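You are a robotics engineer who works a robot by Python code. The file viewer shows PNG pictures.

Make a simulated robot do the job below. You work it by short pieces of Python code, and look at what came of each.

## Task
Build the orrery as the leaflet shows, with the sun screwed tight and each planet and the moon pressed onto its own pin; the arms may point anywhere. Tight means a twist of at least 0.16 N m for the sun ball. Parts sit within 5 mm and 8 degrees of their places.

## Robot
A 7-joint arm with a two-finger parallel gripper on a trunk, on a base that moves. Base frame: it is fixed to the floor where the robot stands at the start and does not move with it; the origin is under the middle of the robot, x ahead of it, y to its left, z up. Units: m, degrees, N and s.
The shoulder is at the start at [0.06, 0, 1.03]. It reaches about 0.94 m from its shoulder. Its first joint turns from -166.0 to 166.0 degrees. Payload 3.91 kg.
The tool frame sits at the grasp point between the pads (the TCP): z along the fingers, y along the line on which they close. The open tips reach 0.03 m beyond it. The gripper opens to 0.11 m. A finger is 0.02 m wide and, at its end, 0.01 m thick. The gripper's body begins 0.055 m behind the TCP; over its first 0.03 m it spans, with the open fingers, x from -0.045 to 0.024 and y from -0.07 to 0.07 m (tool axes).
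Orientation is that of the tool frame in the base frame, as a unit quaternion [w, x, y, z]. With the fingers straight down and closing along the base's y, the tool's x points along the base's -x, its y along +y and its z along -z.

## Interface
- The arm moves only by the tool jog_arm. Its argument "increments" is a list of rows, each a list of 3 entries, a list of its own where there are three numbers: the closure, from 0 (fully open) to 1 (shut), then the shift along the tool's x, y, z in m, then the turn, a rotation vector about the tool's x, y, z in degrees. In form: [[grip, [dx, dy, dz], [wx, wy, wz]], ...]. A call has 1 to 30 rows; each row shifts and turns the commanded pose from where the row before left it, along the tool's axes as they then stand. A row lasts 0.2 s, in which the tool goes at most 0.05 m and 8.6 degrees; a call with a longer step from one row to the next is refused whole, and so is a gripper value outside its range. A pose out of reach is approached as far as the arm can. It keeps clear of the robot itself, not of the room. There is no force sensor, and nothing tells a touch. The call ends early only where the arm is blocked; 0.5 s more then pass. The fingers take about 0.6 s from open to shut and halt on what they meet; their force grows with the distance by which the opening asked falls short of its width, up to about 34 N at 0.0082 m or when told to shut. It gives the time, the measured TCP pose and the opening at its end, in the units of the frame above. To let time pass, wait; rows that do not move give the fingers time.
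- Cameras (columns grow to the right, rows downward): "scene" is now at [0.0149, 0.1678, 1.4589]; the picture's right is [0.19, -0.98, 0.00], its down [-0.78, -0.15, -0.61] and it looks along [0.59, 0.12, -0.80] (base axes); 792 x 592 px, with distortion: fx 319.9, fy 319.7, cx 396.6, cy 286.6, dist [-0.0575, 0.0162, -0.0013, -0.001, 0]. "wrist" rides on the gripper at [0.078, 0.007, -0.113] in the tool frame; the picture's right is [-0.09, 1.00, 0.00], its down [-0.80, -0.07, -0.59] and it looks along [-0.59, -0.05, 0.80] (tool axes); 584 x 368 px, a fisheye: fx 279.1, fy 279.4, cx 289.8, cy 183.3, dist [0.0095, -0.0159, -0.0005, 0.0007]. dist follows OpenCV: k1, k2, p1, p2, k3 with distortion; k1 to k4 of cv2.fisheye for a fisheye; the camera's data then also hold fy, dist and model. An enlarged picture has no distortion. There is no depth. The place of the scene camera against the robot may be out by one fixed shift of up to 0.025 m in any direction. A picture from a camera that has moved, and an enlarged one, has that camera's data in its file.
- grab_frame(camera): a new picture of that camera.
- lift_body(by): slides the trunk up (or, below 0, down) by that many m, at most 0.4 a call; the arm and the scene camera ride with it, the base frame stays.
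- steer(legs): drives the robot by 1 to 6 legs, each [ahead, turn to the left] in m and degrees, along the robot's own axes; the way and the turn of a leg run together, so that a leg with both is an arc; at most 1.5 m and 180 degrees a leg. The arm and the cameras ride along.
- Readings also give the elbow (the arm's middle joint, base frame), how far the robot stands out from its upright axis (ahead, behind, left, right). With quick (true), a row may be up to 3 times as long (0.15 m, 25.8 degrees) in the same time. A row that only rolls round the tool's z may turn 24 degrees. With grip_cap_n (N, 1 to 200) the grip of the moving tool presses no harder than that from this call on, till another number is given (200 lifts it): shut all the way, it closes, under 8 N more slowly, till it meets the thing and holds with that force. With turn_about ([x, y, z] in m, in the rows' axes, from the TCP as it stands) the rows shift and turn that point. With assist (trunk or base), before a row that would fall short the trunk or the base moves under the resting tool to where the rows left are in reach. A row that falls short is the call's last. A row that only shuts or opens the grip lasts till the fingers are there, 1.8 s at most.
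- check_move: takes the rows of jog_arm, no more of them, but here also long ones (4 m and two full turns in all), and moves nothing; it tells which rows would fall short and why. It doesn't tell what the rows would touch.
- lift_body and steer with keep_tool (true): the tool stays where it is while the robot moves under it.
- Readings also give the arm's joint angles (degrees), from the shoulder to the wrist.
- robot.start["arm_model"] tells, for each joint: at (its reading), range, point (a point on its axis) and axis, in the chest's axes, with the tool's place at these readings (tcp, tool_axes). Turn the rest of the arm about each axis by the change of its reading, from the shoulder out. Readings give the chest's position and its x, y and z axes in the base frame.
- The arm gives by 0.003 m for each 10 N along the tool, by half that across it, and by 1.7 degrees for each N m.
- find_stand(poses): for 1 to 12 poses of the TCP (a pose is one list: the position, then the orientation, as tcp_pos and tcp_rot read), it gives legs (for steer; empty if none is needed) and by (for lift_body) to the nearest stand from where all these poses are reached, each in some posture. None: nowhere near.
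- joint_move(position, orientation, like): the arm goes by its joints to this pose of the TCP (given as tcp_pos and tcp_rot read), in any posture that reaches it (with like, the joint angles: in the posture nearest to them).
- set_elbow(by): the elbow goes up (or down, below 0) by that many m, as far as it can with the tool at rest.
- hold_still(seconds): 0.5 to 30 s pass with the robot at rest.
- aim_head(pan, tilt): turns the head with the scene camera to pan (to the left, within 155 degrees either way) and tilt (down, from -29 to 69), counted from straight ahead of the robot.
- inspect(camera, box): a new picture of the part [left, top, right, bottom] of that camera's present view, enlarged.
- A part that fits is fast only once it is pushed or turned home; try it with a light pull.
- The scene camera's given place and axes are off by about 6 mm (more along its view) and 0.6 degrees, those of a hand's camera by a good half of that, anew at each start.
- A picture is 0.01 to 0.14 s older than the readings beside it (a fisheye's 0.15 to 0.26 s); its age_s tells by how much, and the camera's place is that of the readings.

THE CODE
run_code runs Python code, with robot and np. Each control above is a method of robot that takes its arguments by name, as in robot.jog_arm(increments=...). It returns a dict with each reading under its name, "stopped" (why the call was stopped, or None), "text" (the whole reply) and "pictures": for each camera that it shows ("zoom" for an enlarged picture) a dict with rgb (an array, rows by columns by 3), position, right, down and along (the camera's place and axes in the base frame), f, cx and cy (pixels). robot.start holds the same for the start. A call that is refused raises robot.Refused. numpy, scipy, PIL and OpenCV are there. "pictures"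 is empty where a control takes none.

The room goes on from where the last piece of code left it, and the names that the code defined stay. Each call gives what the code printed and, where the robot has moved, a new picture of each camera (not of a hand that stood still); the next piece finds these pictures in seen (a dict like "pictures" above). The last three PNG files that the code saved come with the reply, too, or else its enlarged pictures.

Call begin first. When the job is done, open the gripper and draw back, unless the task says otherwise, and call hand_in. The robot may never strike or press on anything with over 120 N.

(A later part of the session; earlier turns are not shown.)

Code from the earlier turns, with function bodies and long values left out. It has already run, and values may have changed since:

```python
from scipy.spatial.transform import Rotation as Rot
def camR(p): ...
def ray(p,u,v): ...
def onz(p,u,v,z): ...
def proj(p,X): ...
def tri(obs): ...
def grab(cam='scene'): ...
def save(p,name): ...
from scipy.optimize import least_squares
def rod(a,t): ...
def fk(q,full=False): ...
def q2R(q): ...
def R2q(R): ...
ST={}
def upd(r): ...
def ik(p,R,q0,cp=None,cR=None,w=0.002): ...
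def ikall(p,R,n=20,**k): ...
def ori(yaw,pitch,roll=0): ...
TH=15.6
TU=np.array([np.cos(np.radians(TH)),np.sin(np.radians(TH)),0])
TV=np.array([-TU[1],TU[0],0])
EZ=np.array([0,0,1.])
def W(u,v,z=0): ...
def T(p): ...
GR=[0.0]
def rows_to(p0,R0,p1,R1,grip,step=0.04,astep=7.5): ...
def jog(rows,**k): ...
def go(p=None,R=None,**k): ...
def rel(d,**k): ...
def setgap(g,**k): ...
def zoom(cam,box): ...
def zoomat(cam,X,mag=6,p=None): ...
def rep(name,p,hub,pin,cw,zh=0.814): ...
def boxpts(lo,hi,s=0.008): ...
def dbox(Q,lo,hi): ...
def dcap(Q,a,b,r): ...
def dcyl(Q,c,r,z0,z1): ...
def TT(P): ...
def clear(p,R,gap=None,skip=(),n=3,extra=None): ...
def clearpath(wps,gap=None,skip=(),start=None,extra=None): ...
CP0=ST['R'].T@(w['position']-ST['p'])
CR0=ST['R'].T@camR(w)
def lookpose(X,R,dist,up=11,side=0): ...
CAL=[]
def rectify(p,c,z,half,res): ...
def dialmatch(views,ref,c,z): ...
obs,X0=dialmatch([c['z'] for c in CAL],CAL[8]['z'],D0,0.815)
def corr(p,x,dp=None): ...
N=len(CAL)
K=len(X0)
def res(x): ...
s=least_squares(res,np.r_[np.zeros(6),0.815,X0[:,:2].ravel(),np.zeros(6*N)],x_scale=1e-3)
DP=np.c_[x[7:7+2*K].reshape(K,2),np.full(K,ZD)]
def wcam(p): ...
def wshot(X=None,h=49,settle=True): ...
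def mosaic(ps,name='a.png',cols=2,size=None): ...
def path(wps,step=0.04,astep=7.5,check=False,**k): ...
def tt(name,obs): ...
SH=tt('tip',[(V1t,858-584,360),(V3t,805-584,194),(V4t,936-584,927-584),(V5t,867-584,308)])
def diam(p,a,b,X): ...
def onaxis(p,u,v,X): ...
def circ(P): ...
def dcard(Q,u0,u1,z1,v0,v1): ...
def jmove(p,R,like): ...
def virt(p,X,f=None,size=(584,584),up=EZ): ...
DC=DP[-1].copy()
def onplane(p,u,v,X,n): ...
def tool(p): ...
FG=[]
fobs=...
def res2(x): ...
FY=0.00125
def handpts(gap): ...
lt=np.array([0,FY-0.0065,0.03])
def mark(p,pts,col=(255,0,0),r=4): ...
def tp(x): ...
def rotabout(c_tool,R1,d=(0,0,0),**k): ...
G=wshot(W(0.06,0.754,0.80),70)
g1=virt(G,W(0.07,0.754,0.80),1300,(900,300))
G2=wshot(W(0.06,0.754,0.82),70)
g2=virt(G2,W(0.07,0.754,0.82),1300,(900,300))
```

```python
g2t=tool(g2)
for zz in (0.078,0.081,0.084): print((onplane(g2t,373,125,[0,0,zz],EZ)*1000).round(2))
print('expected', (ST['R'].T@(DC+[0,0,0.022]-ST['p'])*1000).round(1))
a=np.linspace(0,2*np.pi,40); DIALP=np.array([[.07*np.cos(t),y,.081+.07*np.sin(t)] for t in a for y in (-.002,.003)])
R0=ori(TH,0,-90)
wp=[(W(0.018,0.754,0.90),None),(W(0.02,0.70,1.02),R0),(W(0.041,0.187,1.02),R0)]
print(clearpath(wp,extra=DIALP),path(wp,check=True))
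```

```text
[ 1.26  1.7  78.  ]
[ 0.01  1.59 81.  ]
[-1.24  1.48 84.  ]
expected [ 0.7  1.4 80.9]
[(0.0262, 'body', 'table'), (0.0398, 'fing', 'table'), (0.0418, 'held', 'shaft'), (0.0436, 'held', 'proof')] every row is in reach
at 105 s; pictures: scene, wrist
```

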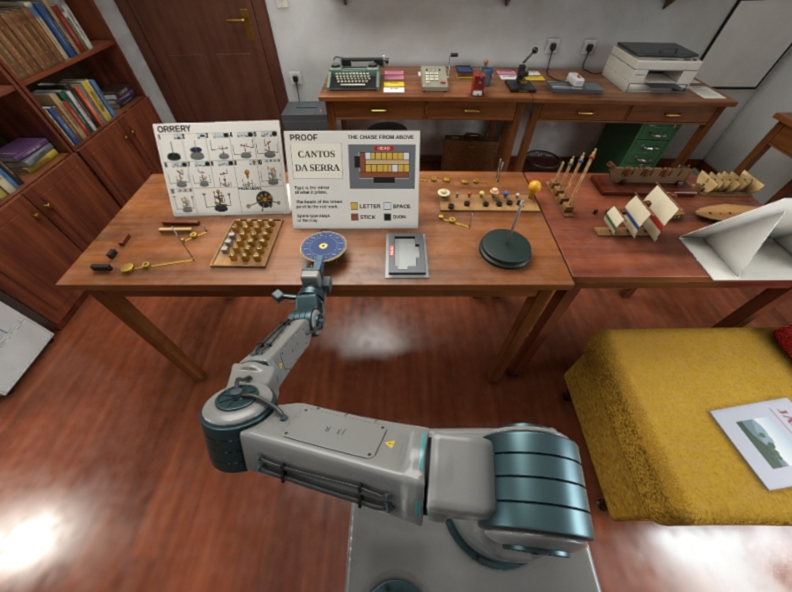

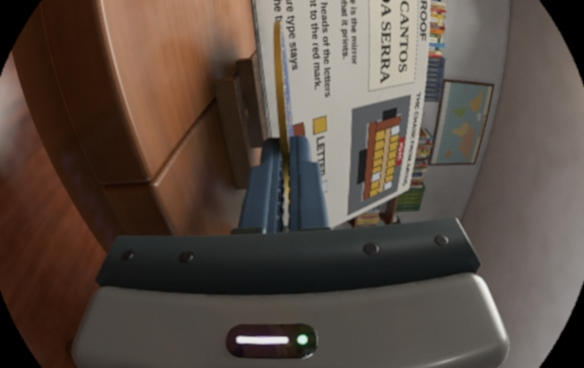

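```python
assert clearpath(wp,extra=DIALP)[0][0]>0.015
path(wp[:2],step=0.02,astep=3); print(T(ST['elbow']))
path(wp[2:],step=0.025,astep=3); print(T(ST['elbow']))
upd(robot.aim_head(pan=-15,tilt=42))
G=wshot(SH+[0,0,0.02],70); g1=virt(G,SH+[0,0,0.02],1300,(700,600)); save(mark(g1,[SH]),'a.png')
Q=zoomat('scene',SH+[0,0,0.0],5); save(Q,'b.png')
```

```text
at [0.0202 0.6998 1.0199] err mm [ 0.3 -0.1 -0.1] deg 0.31 q [-85.3  72.5 -65.5 105.8  50.5 -30.7 114.3] gap 0.0036
[-0.4971  0.7392  1.1762]
at [0.0409 0.1865 1.0193] err mm [-0.  -0.5 -0.7] deg 0.12 q [-24.3  71.4 -66.4 117.8  -5.9 -88.1 151.1] gap 0.0036
[-0.2126  0.4915  1.1867]
at 114 s; pictures: scene, wrist, a.png, b.png
```

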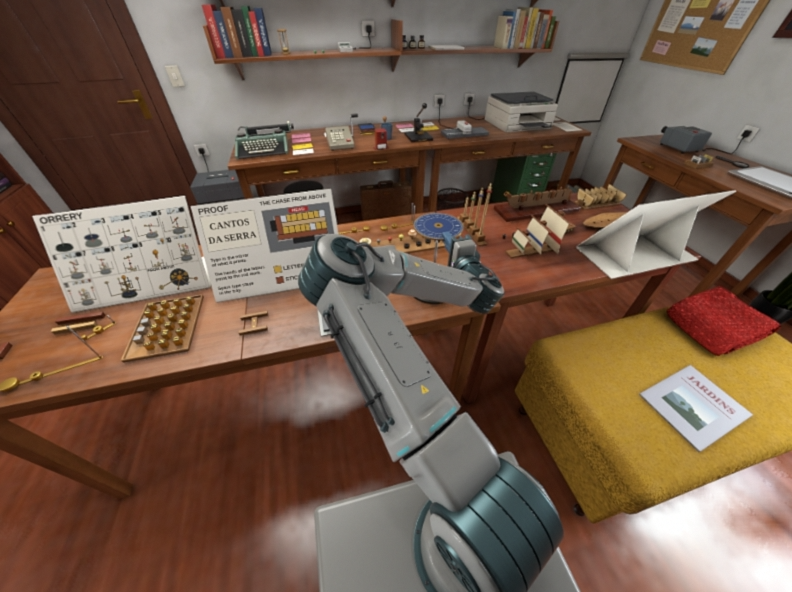

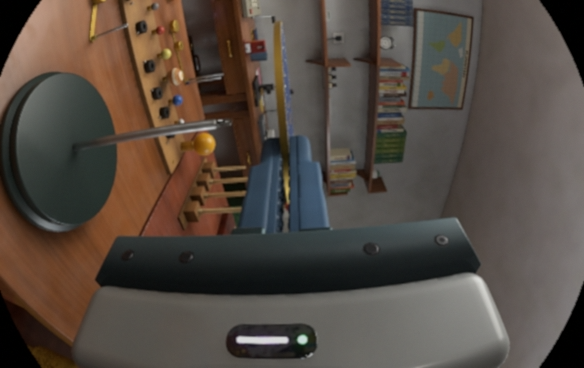

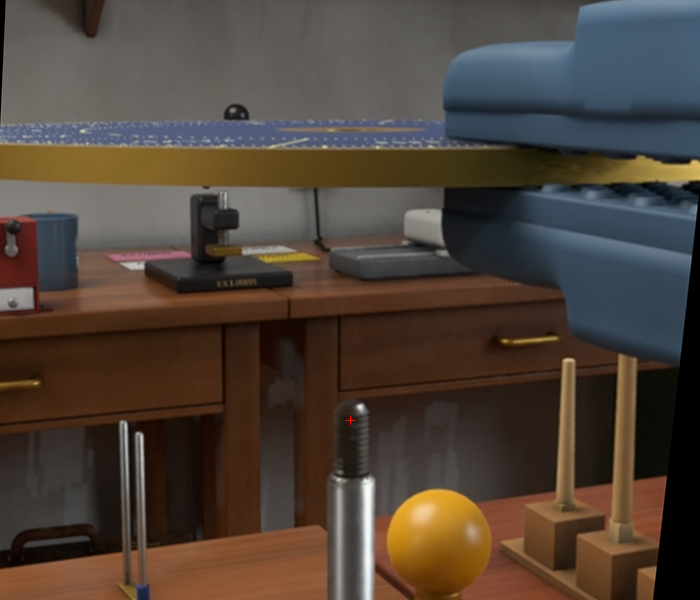

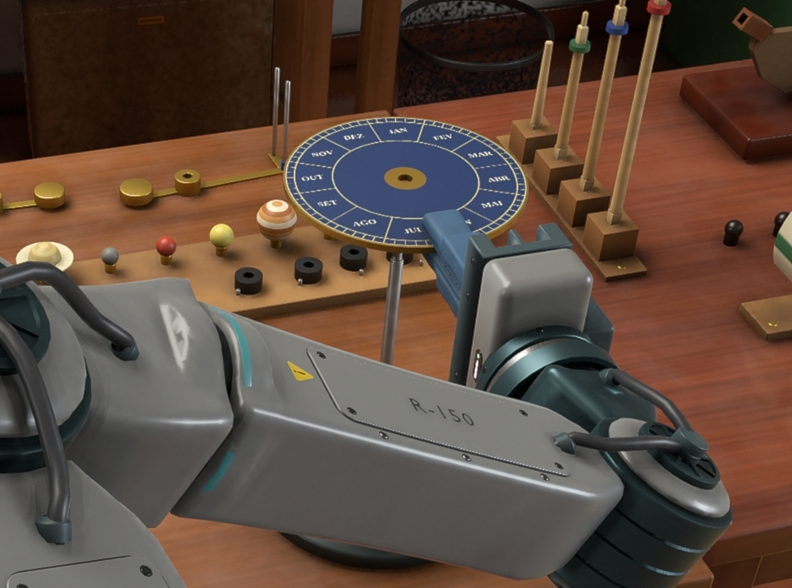

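```python
P0=ST['p'].copy(); g0=g1; Q0=Q; boxQ=None
sc=grab('scene'); u,v=proj(sc,SH); boxQ=[u-66,v-49.5,u+66,v+49.5]
GG=[]
for dv in (-0.09,0.05):
    go(P0+TV*dv-[0,0,0.015],R0,step=0.02)
    G=wshot(SH,40); GG.append(virt(G,SH,2400,(400,500))); 
    if dv<0: Qtip=zoom('scene',boxQ)
go(P0-[0,0,0.025],R0,step=0.02)
G=wshot(SH,40); GG.append(virt(G,SH,2400,(400,500))); Qd=zoom('scene',boxQ)
Gd=wshot(SH,120,False); PD=(ST['p'].copy(),ST['R'].copy())
mosaic([mark(g,[SH]) for g in GG],cols=3); mosaic([Qtip,Qd],'b.png'); save(Gd,'c.png')
```

```text
at [0.041  0.096  1.0031] err mm [ 0.6 -0.8 -3.1] deg 0.37 q [ -9.7  72.6 -63.3 108.1 -11.  -91.3 150.1] gap 0.0036
at [0.0422 0.238  1.0077] err mm [1.1 1.4 1.5] deg 0.09 q [-29.1  67.3 -61.1 121.   -3.3 -84.7 144.3] gap 0.0036
at [0.0386 0.1871 0.9957] err mm [-2.  -0.4 -0.5] deg 0.04 q [-21.9  70.4 -61.3 117.3  -5.3 -88.7 146.2] gap 0.0036
at 119 s; pictures: scene, wrist, a.png, b.png, c.png
```

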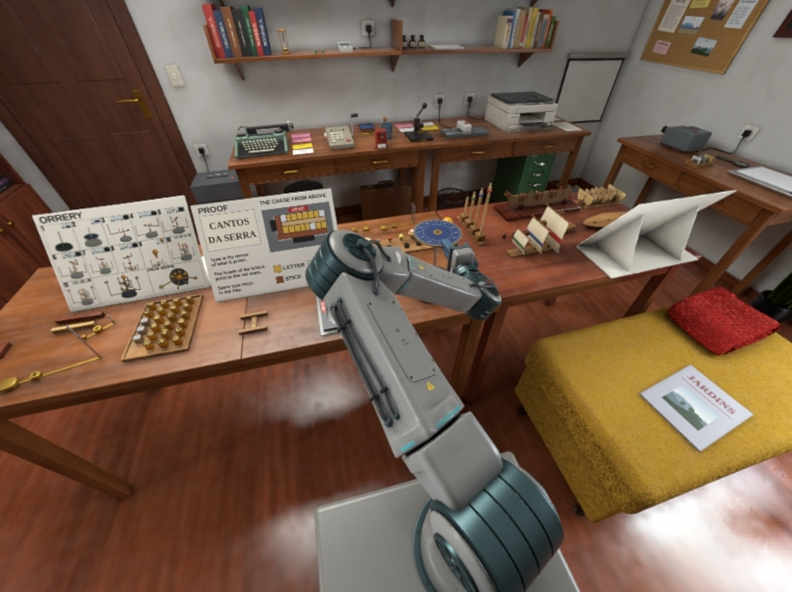

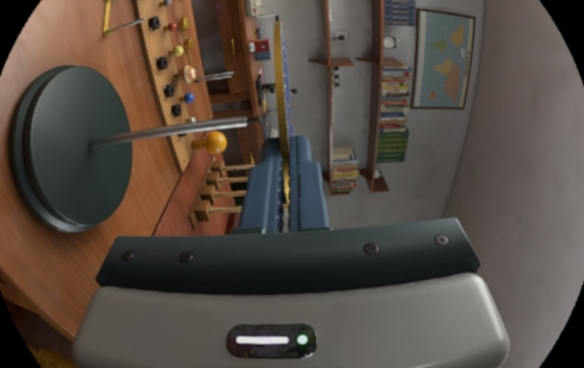

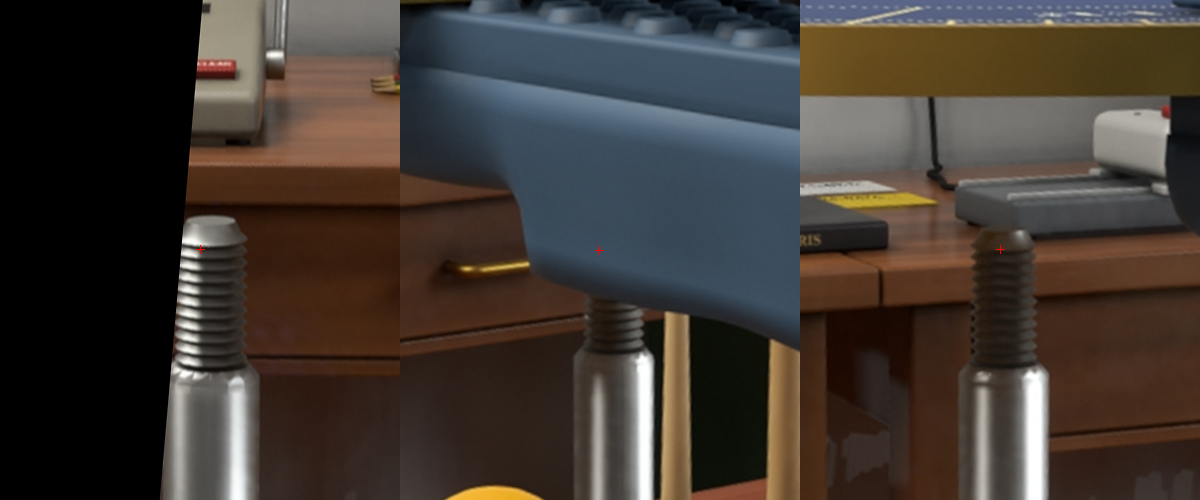

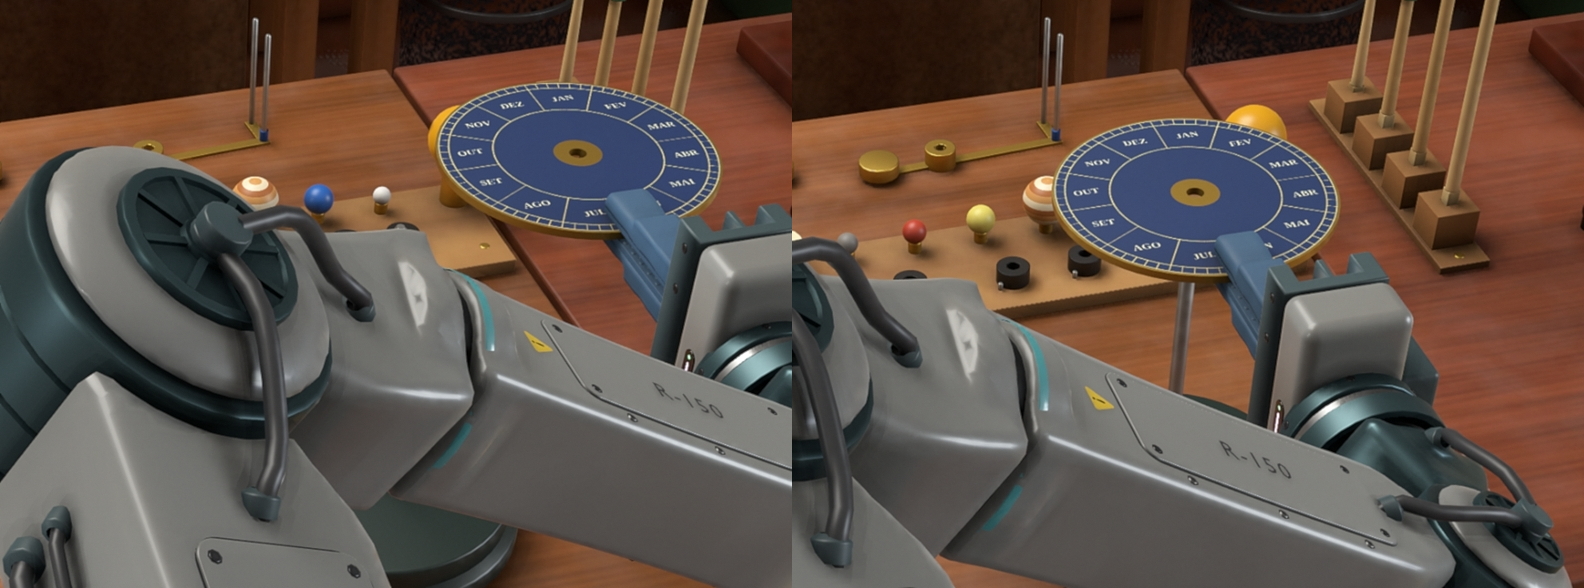

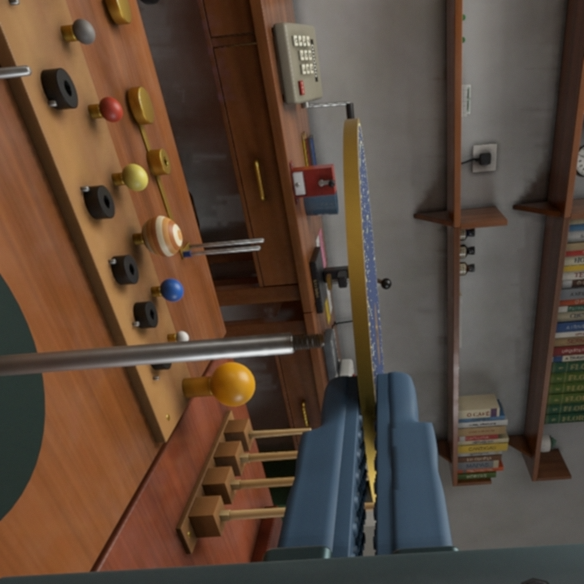

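```python
Xs=tt('shoulder',[(GG[0],214,368),(GG[1],214,350),(GG[2],204,365)])
print('tip z',onaxis(GG[0],211,220,Xs),onaxis(GG[2],203,229,Xs))
gt=tool(Gd)
o,d1=ray(gt,353,118); _,d2=ray(gt,375,507)
a1=np.arctan2(d1[0],d1[2]);a2=np.arctan2(d2[0],d2[2]); h=(a1-a2)/2; m=(a1+a2)/2
for rr in (0.0697,0.07): Dd=rr/np.sin(h); print('centre in tool',o[0]+Dd*np.sin(m),o[2]+Dd*np.cos(m))
print('hole ray',onplane(tool(g0),351,130,[0,0,.081],EZ) if False else '')
print('shaft in tool',ST['R'].T@(Xs-ST['p']),ST['R'].T@(SH-ST['p']))
Gb=wshot(W(0.122,0.187,0.81),90,False); save(Gb,'a.png')
```

```text
shoulder [0.1221 0.1862 0.9661] [0.27, 0.46, 0.65]
tip z 0.9786887216032009 0.9779717803034421
centre in tool -4.5785125330877197e-05 0.08971625271044263
centre in tool -0.00038780804540351765 0.09056480977543786
hole ray 
shaft in tool [-0.001  -0.0296  0.0833] [-0.     -0.0195  0.0835]
at 119 s; pictures: a.png
```

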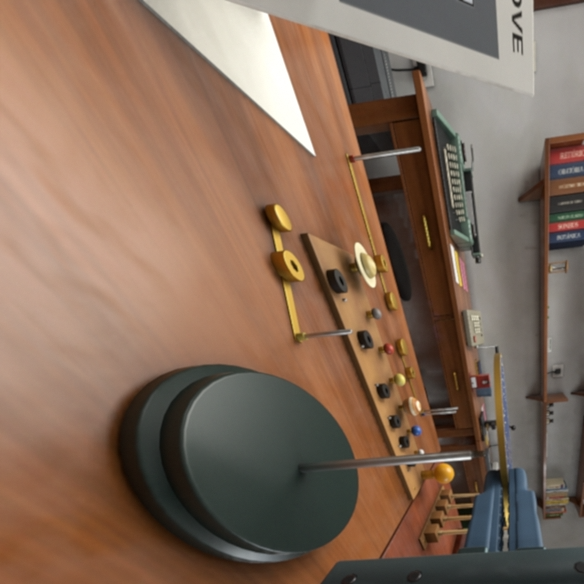

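```python
Hh=wshot(tp([0,0.002,0.081]),30,False); hh=virt(Hh,tp([0,0.002,0.081]),2400,(600,300)); 
Hl=zoom('wrist',[250,0,310,60]); Hl=wcam(Hl); o,d1=ray(gt,353,118); Xl=tp(o+d1*0.2); hl=virt(Hl,Xl,2400,(600,300))
mosaic([hh,hl],cols=1)
```

```text
at 119 s; pictures: a.png
```

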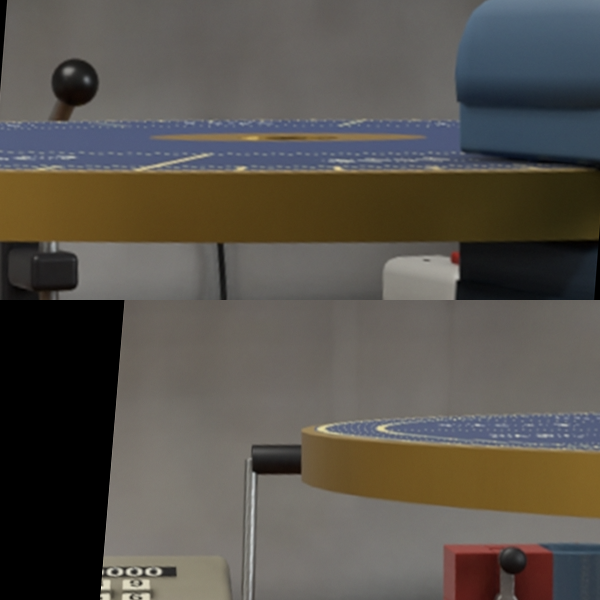

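```python
for c in CAL[:5]: print((c['R'].T@(c['z']['position']-c['p'])*1000).round(1),np.degrees(Rot.from_matrix(CR0.T@c['R'].T@camR(c['z'])).as_rotvec()).round(2))
o,d1=ray(tool(hl),301,160); _,d2=ray(tool(hh),288,137); print('cam',o)
a1=np.arctan2(d1[0],d1[2]);m=np.arctan2(d2[0],d2[2]); h=a1-m
for rr in (0.0697,0.07): Dd=rr/np.sin(h); print('centre in tool',o[0]+Dd*np.sin(m),o[2]+Dd*np.cos(m))
print(onplane(tool(hh),288,137,[0,0,.081],EZ), 'shaft ray',onplane(tool(GG[2]),204,365,[0,0,.0833],EZ))
```

```text
[  79.3    6.2 -114.2] [-0.1   0.06  0.03]
[  77.6    5.  -114.4] [-0.08  0.11 -0.03]
[  79.3    6.8 -114.5] [-0.04  0.1  -0.07]
[  78.8    6.8 -113. ] [-0.03  0.1  -0.03]
[  78.6    6.9 -114.4] [ 0.07 -0.06  0.05]
cam [ 0.0794  0.0098 -0.1074]
centre in tool 0.00015316396228008677 0.08318489646797027
centre in tool -0.00018800264895060814 0.08400534152618298
[0.0011 0.0031 0.081 ] shaft ray [-0.0004 -0.0297  0.0833]
at 119 s; pictures: none, as the robot has not moved
```

```python
cps=np.array([c['R'].T@(c['z']['position']-c['p']) for c in CAL]+[FG[0][1]['position'],CP0]); crs=Rot.from_matrix([c['R'].T@camR(c['z']) for c in CAL]+[camR(FG[0][1]),CR0])
print(cps.mean(0),cps.std(0)); CPm=(cps.mean(0)+np.array([0.078,0.007,-0.113]))/2; CRm=crs.mean().as_matrix(); print(CPm,CRm)
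def setpose(p,pos,Rc):
    q=dict(p); q.update(position=np.array(pos),right=Rc[:,0],down=Rc[:,1],along=Rc[:,2]); return q
def fuse(z,p,R):
    """raw picture + TCP reading -> fused TCP pose"""
    R2=camR(z)@CRm.T; Rf=Rot.from_matrix([R2,R2,R]).mean().as_matrix()
    return (p+(z['position']-Rf@CPm))/2,Rf
for c in CAL:
    c['fp'],c['fR']=fuse(c['z'],c['p'],c['R']); c['zf']=setpose(c['z'],c['fp']+c['fR']@CPm,c['fR']@CRm)
fobs=[(setpose(p,CPm,CRm),g,sg,q) for p,g,sg,q in fobs]
def res(x):
    cam=x[:6];zd=x[6];P=np.c_[x[7:7+2*K].reshape(K,2),np.full(K,zd)];dp=x[7+2*K:].reshape(N,6); r=[]
    for i,c in enumerate(CAL): r.append(((proj(corr(c['zf'],cam,dp[i]),P)-obs[i])/0.2).ravel())
    r.append((dp/np.array([.0004]*3+[.0008]*3)).ravel()); r.append(cam/np.array([.004]*3+[.008]*3))
    return np.concatenate(r)
s=least_squares(res,s.x,x_scale=1e-3); x=s.x; sd=np.sqrt(np.diag(np.linalg.inv(s.jac.T@s.jac)))
print('cost',2*s.cost,'cam',x[:3]*1000,np.degrees(x[3:6]),'sd',sd[:3]*1000,'zd',x[6])
s2=least_squares(res2,np.r_[s.x,.01,.03,.0005],x_scale=1e-3); x=s2.x
print('cost',2*s2.cost,'cam',x[:3]*1000,np.degrees(x[3:6]),'zd',x[6],'f',x[-3:]); print(s2.fun[-13:].round(1)); dp=x[7+2*K:-3].reshape(N,6); print(np.c_[dp[:,:3]*1000,np.degrees(dp[:,3:])].round(2))
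P=x[7:7+2*K].reshape(K,2); print('scale vs old',np.linalg.norm(P[6]-P[9])/np.linalg.norm(DP[6,:2]-DP[9,:2]))
```

```text
[ 0.0788  0.0068 -0.1141] [0.0008 0.0008 0.0008]
[ 0.0784  0.0069 -0.1135] [[-0.0875 -0.8011 -0.5921]
 [ 0.9962 -0.0703 -0.0521]
 [ 0.0001 -0.5944  0.8042]]
cost 59.826283722893585 cam [ 1.6625 -3.2368  2.5887] [ 0.1296  0.0217 -0.2421] sd [0.2685 0.4003 1.2609] zd 0.7987732621492442
cost 61.767446725920266 cam [ 1.5303 -3.3461  2.9425] [ 0.1275  0.0334 -0.2499] zd 0.7987604027390052 f [0.0092 0.0298 0.0007]
[ 0.  -0.2 -0.2 -0.2 -0.5  0.4 -0.2 -0.3  0.1  0.1 -0.6 -0.3  0.5]
[[-0.35 -0.13  0.08 -0.01  0.05 -0.05]
 [ 0.05  0.27 -0.23  0.   -0.01 -0.  ]
 [-0.2   0.3  -0.47  0.    0.03 -0.03]
 [ 0.12  0.04  0.45 -0.02 -0.02  0.07]
 [ 0.29 -0.01 -0.55 -0.01 -0.   -0.  ]
 [-0.1  -0.24 -0.78  0.03  0.03 -0.07]
 [ 0.14  0.12  0.79 -0.02 -0.04 -0.03]
 [-0.23  0.36  0.11 -0.01  0.02  0.02]
 [-0.44 -0.27  0.08 -0.    0.02  0.01]
 [ 0.18 -0.04  0.39  0.01 -0.01  0.02]
 [ 0.24  0.14 -0.03  0.02 -0.03  0.02]
 [ 0.31 -0.55  0.17 -0.05 -0.03  0.04]]
scale vs old 1.0009127317801605
at 119 s; pictures: none, as the robot has not moved
```

```python
WX=s2.x[:6].copy(); FY=0.0
_c=corr(dict(position=CPm,right=CRm[:,0],down=CRm[:,1],along=CRm[:,2]),WX); CPc=_c['position']; CRc=camR(_c); print(CPc)
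def wcam(z):
    fp,fR=fuse(z,ST['p'],ST['R']); q=setpose(z,fp+fR@CPc,fR@CRc); q['tp']=fp; q['tR']=fR; ST['fp']=fp; ST['fR']=fR; return q
_virt=virt
def virt(p,X,f=None,size=(584,584),up=EZ):
    q=_virt(p,X,f,size,up)
    if 'tp' in p: q['tp']=p['tp'];q['tR']=p['tR']
    return q
def tool(p):
    R=p['tR']; return setpose(p,R.T@(p['position']-p['tp']),R.T@camR(p))
def tp(x): return ST['fp']+np.array(x)@ST['fR'].T
SH=W(0.1222,0.1866,0.978)
HD=np.array([0.0,0.0018,0.0816])
G=wshot(SH,40); print('hole',T(tp(HD)))
rel(np.r_[(SH-tp(HD))[:2]*0.5,-0.012],step=0.004)
G=wshot(SH,40); g1=mark(virt(G,SH,2400,(600,400)),[SH,tp(HD)]); print('hole',T(tp(HD))); save(g1,'a.png')
```

```text
[ 0.0792  0.0085 -0.1092]
hole [0.1213 0.1875 0.9982]
at [0.0409 0.1862 0.983 ] err mm [ 1.7 -0.3 -0.8] deg 0.00 q [-21.1  71.4 -59.9 116.7  -4.3 -89.1 145.4] gap 0.0036
hole [0.1229 0.1862 0.9859]
at 122 s; pictures: scene, wrist, a.png
```

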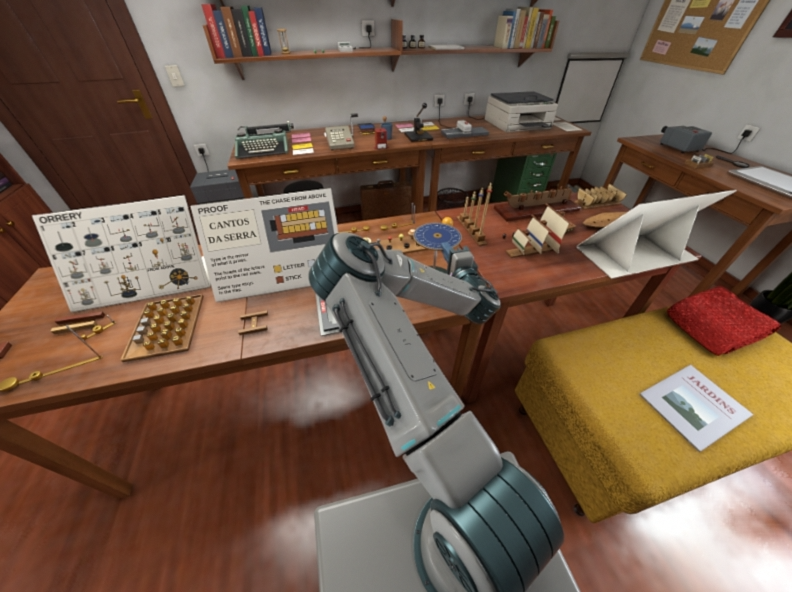

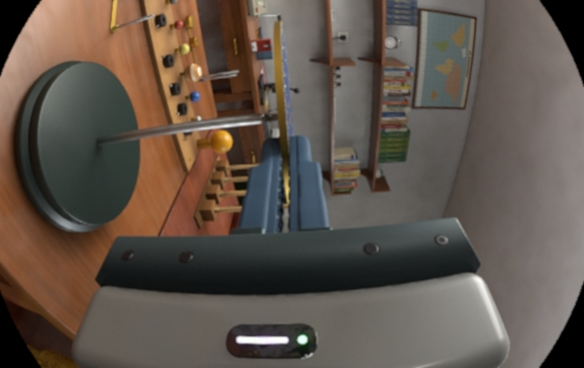

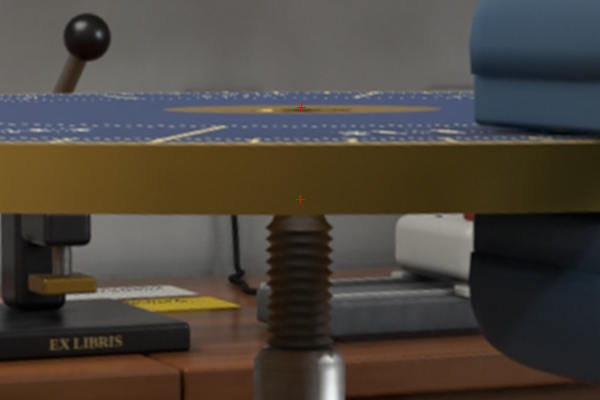

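```python
rel([0,0,-0.011],step=0.002)
G=wshot(SH,40); g1=mark(virt(G,SH,2400,(600,400)),[SH,tp(HD)]); print('hole',T(tp(HD)))
Q=zoomat('scene',SH,12); mosaic([g1,Q])
```

```text
at [0.0406 0.187  0.9739] err mm [-0.5  0.7  1.8] deg 0.00 q [-21.   72.8 -59.4 116.3  -3.1 -89.4 145.4] gap 0.0036
hole [0.1228 0.1873 0.9755]
at 124 s; pictures: scene, wrist, a.png
```

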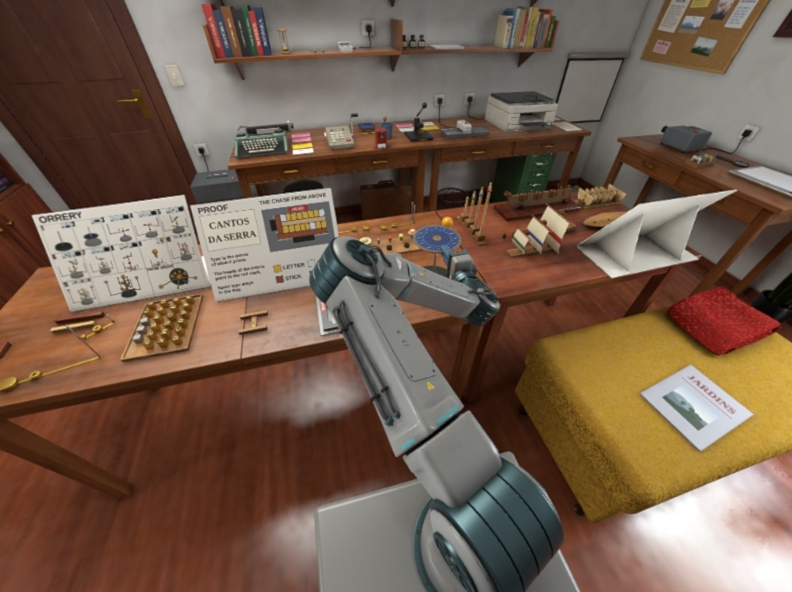

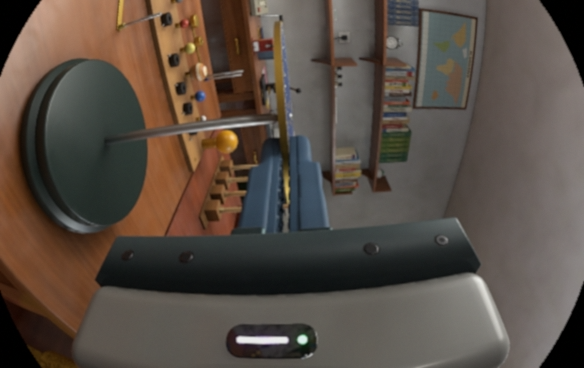

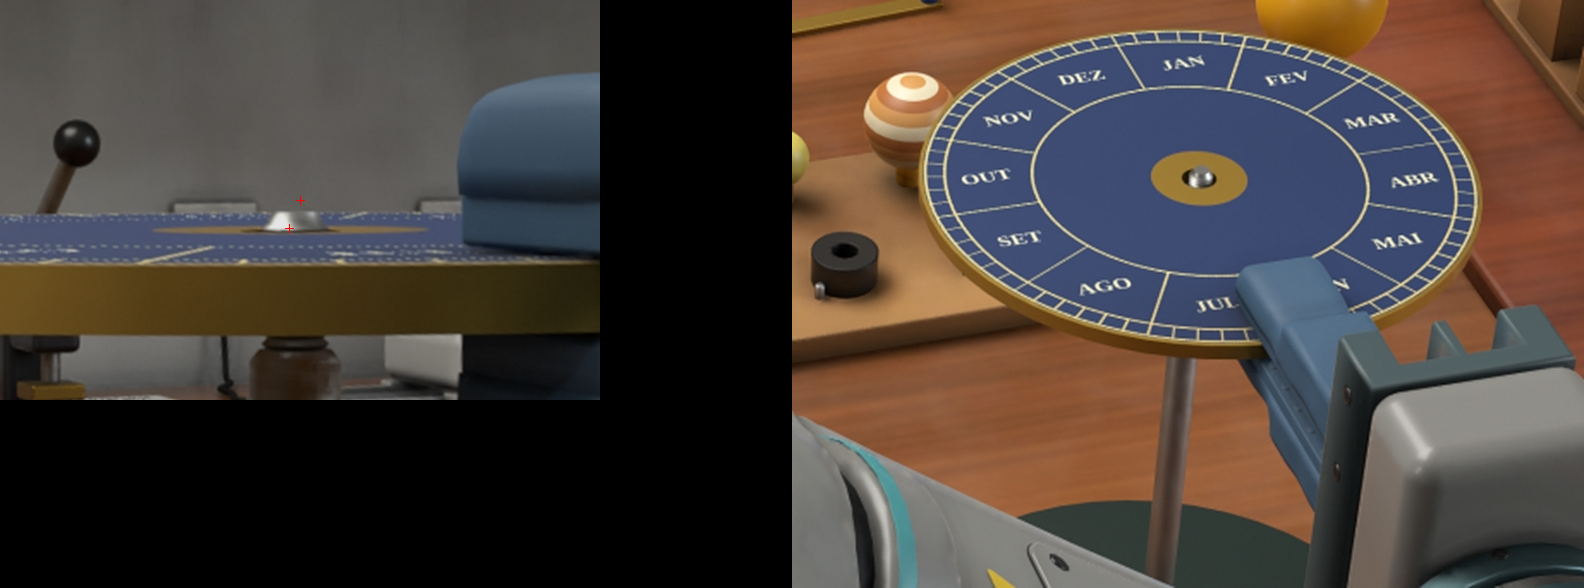

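```python
rel(np.r_[(g1['right']*0.0004)[:2],-0.02],step=0.003)
gs=[]
def chk():
    G=wshot(tp(HD),35); X=tp(HD); gs.append(mark(virt(G,X,2400,(500,400)),[X])); print('hole',T(X),'off mm',((X-SH)*1000)[:2].round(1))
G=wshot(SH,40); chk(); mosaic(gs)
```

```text
at [0.0408 0.186  0.9519] err mm [ 0.7 -0.5 -2. ] deg 0.19 q [-19.7  74.6 -57.1 115.   -1.2 -90.2 144. ] gap 0.0036
hole [0.123  0.1856 0.9545] off mm [ 1.1 -0.7]
at 126 s; pictures: scene, wrist, a.png
```

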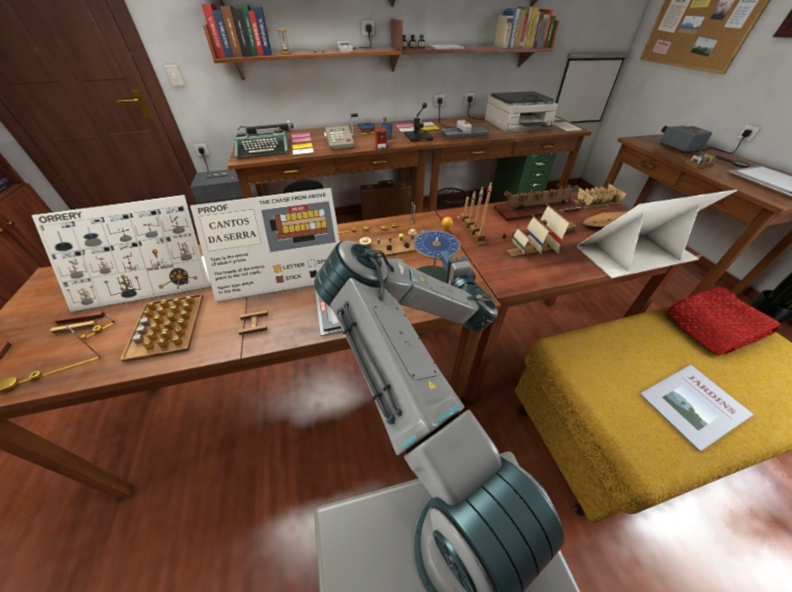

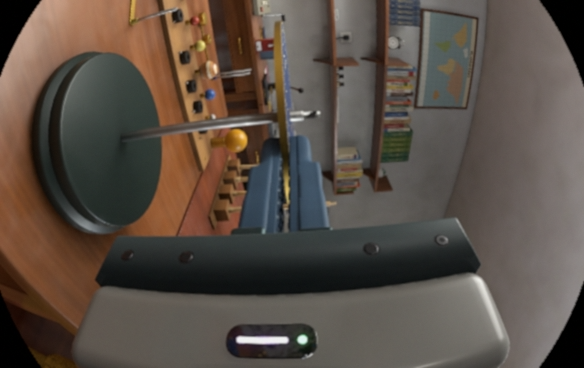

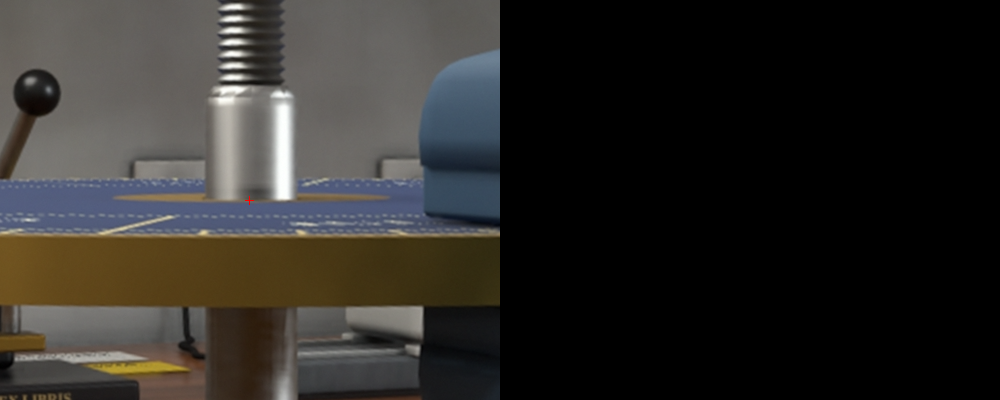

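```python
gs=[]
for z in (0.92,0.888,0.859):
    X=tp(HD); d=np.r_[(SH-X)[:2]*0.4,z-ST['fp'][2]]
    rel(d,step=0.004); G=wshot(SH,40); chk(); print('elbow',T(ST['elbow']),clear(ST['fp'],ST['fR'],n=2))
mosaic(gs,cols=3)
G=wshot(W(0.07,0.187,0.83),100,False); g=virt(G,W(0.08,0.187,0.83),800,(700,600)); save(g,'b.png')
```

```text
at [0.0408 0.1842 0.9197] err mm [ 0.9 -2.   0.4] deg 0.16 q [-18.2  78.6 -54.  112.7   2.1 -91.5 142.6] gap 0.0036
hole [0.123  0.1856 0.9226] off mm [ 1.1 -0.8]
elbow [-0.193   0.4668  1.1339] [(0.0468, 'fing', 'shaft'), (0.0687, 'body', 'stand')]
at [0.0416 0.1852 0.8869] err mm [ 0.9  0.9 -0.3] deg 0.23 q [-17.1  82.1 -51.5 110.2   4.9 -92.  141.2] gap 0.0036
hole [0.1237 0.1854 0.8896] off mm [ 1.8 -0.7]
elbow [-0.1915  0.4572  1.1123] [(0.0362, 'body', 'table'), (0.0461, 'fing', 'shaft')]
at [0.0407 0.1875 0.8591] err mm [-0.8  1.6  0.7] deg 0.30 q [-16.1  83.8 -49.6 108.6   6.4 -92.4 139.7] gap 0.0036
hole [0.123  0.1866 0.8618] off mm [0.8 0.3]
elbow [-0.1882  0.4514  1.0894] [(0.0079, 'body', 'table'), (0.0332, 'fing', 'stand')]
at 136 s; pictures: scene, wrist, a.png, b.png
```

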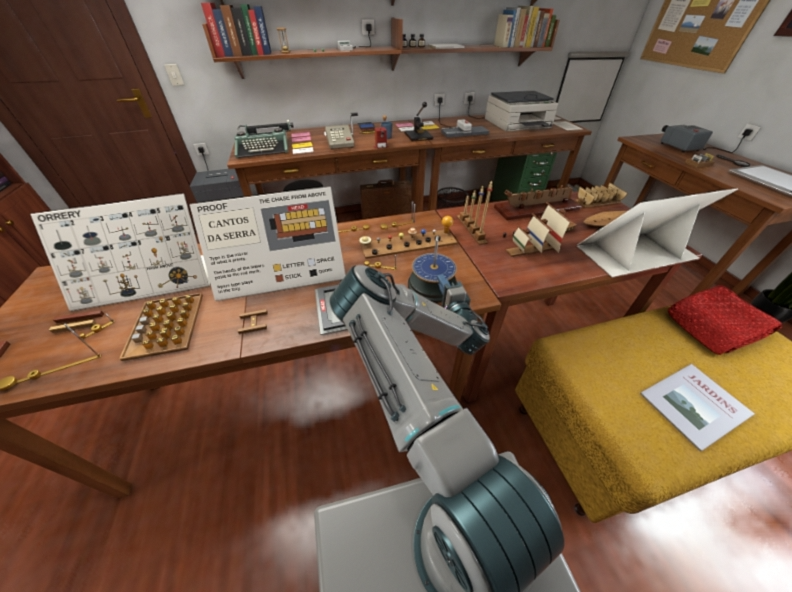

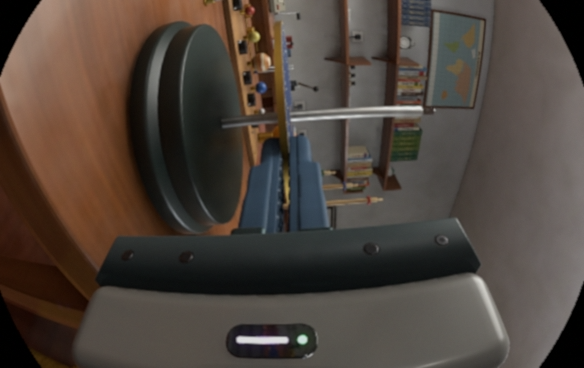

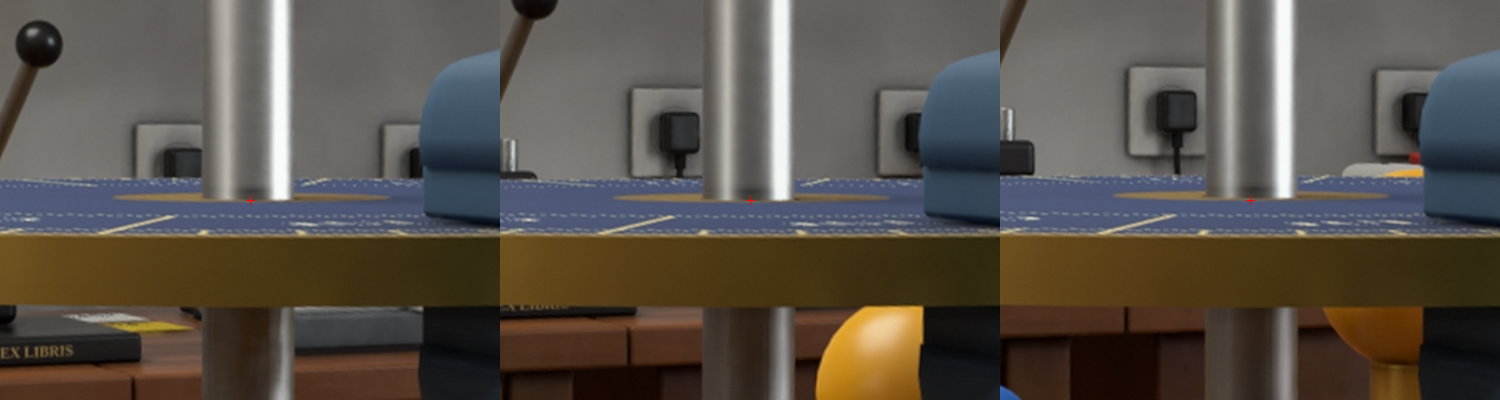

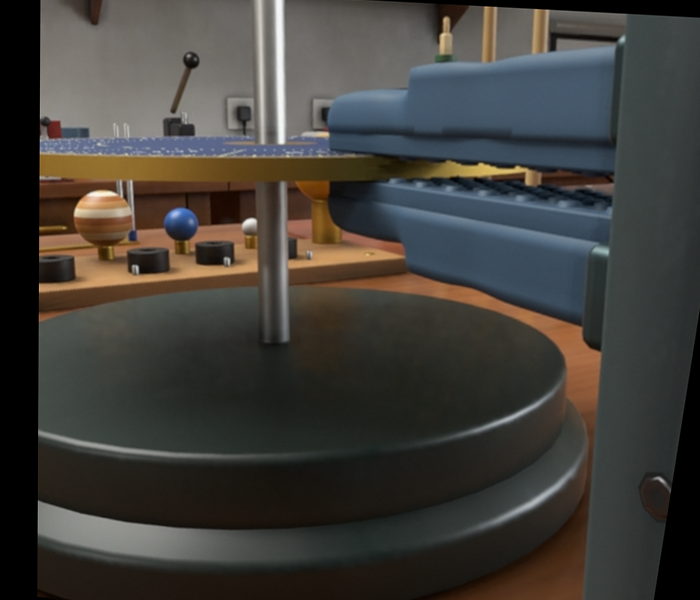

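```python
print('base top',onaxis(g,274,340,SH), ST['fp'][2])
def slowgap(g1,step=0.004):
    g0=ST['gap']; n=max(1,int(abs(g1-g0)/step)); gl=np.linspace(g0,g1,n+1)[1:]
    r=jog([[float(np.clip(1-g/0.11,0,1)),[0,0,0],[0,0,0]] for g in gl]); GR[0]=float(np.clip(1-g1/0.11,0,1)); print('gap',ST['gap'])
slowgap(0.036)
G=wshot(W(0.07,0.187,0.83),100); ga=virt(G,W(0.08,0.187,0.83),800,(700,600)); save(ga,'b.png')
```

```text
base top 0.8107186826822527 0.85945160398611
gap 0.0356
at 138 s; pictures: scene, wrist, b.png
```

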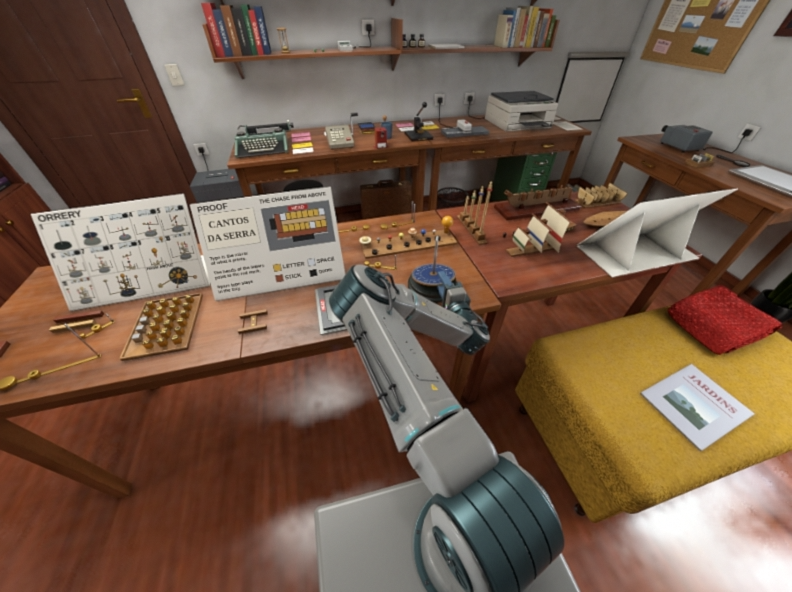

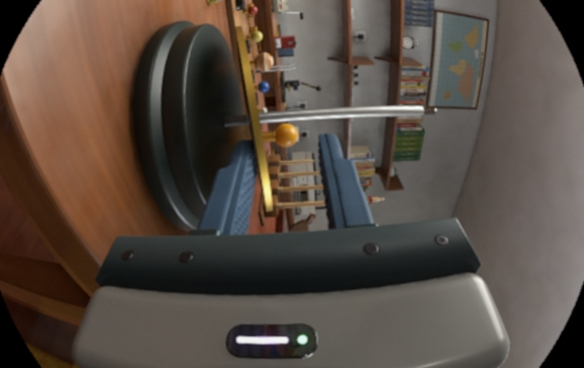

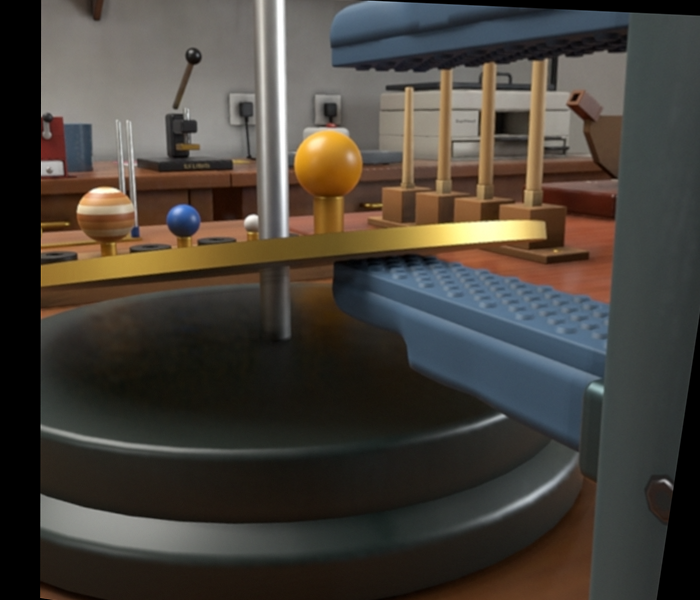

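```python
slowgap(0.068)
G=wshot(W(0.07,0.187,0.83),100); ga=virt(G,W(0.08,0.187,0.83),800,(700,600)); print(ST['fp'][2])
rel(-TU*0.03,step=0.003)
G=wshot(W(0.07,0.187,0.83),100); gb=virt(G,W(0.08,0.187,0.83),800,(700,600)); mosaic([ga,gb])
```

```text
gap 0.0681
0.8592947195507321
at [0.0097 0.1873 0.8595] err mm [-0.6 -0.2  1.2] deg 0.00 q [-16.5  85.1 -49.  113.    7.3 -97.  140.2] gap 0.068
at 143 s; pictures: scene, wrist, a.png
```

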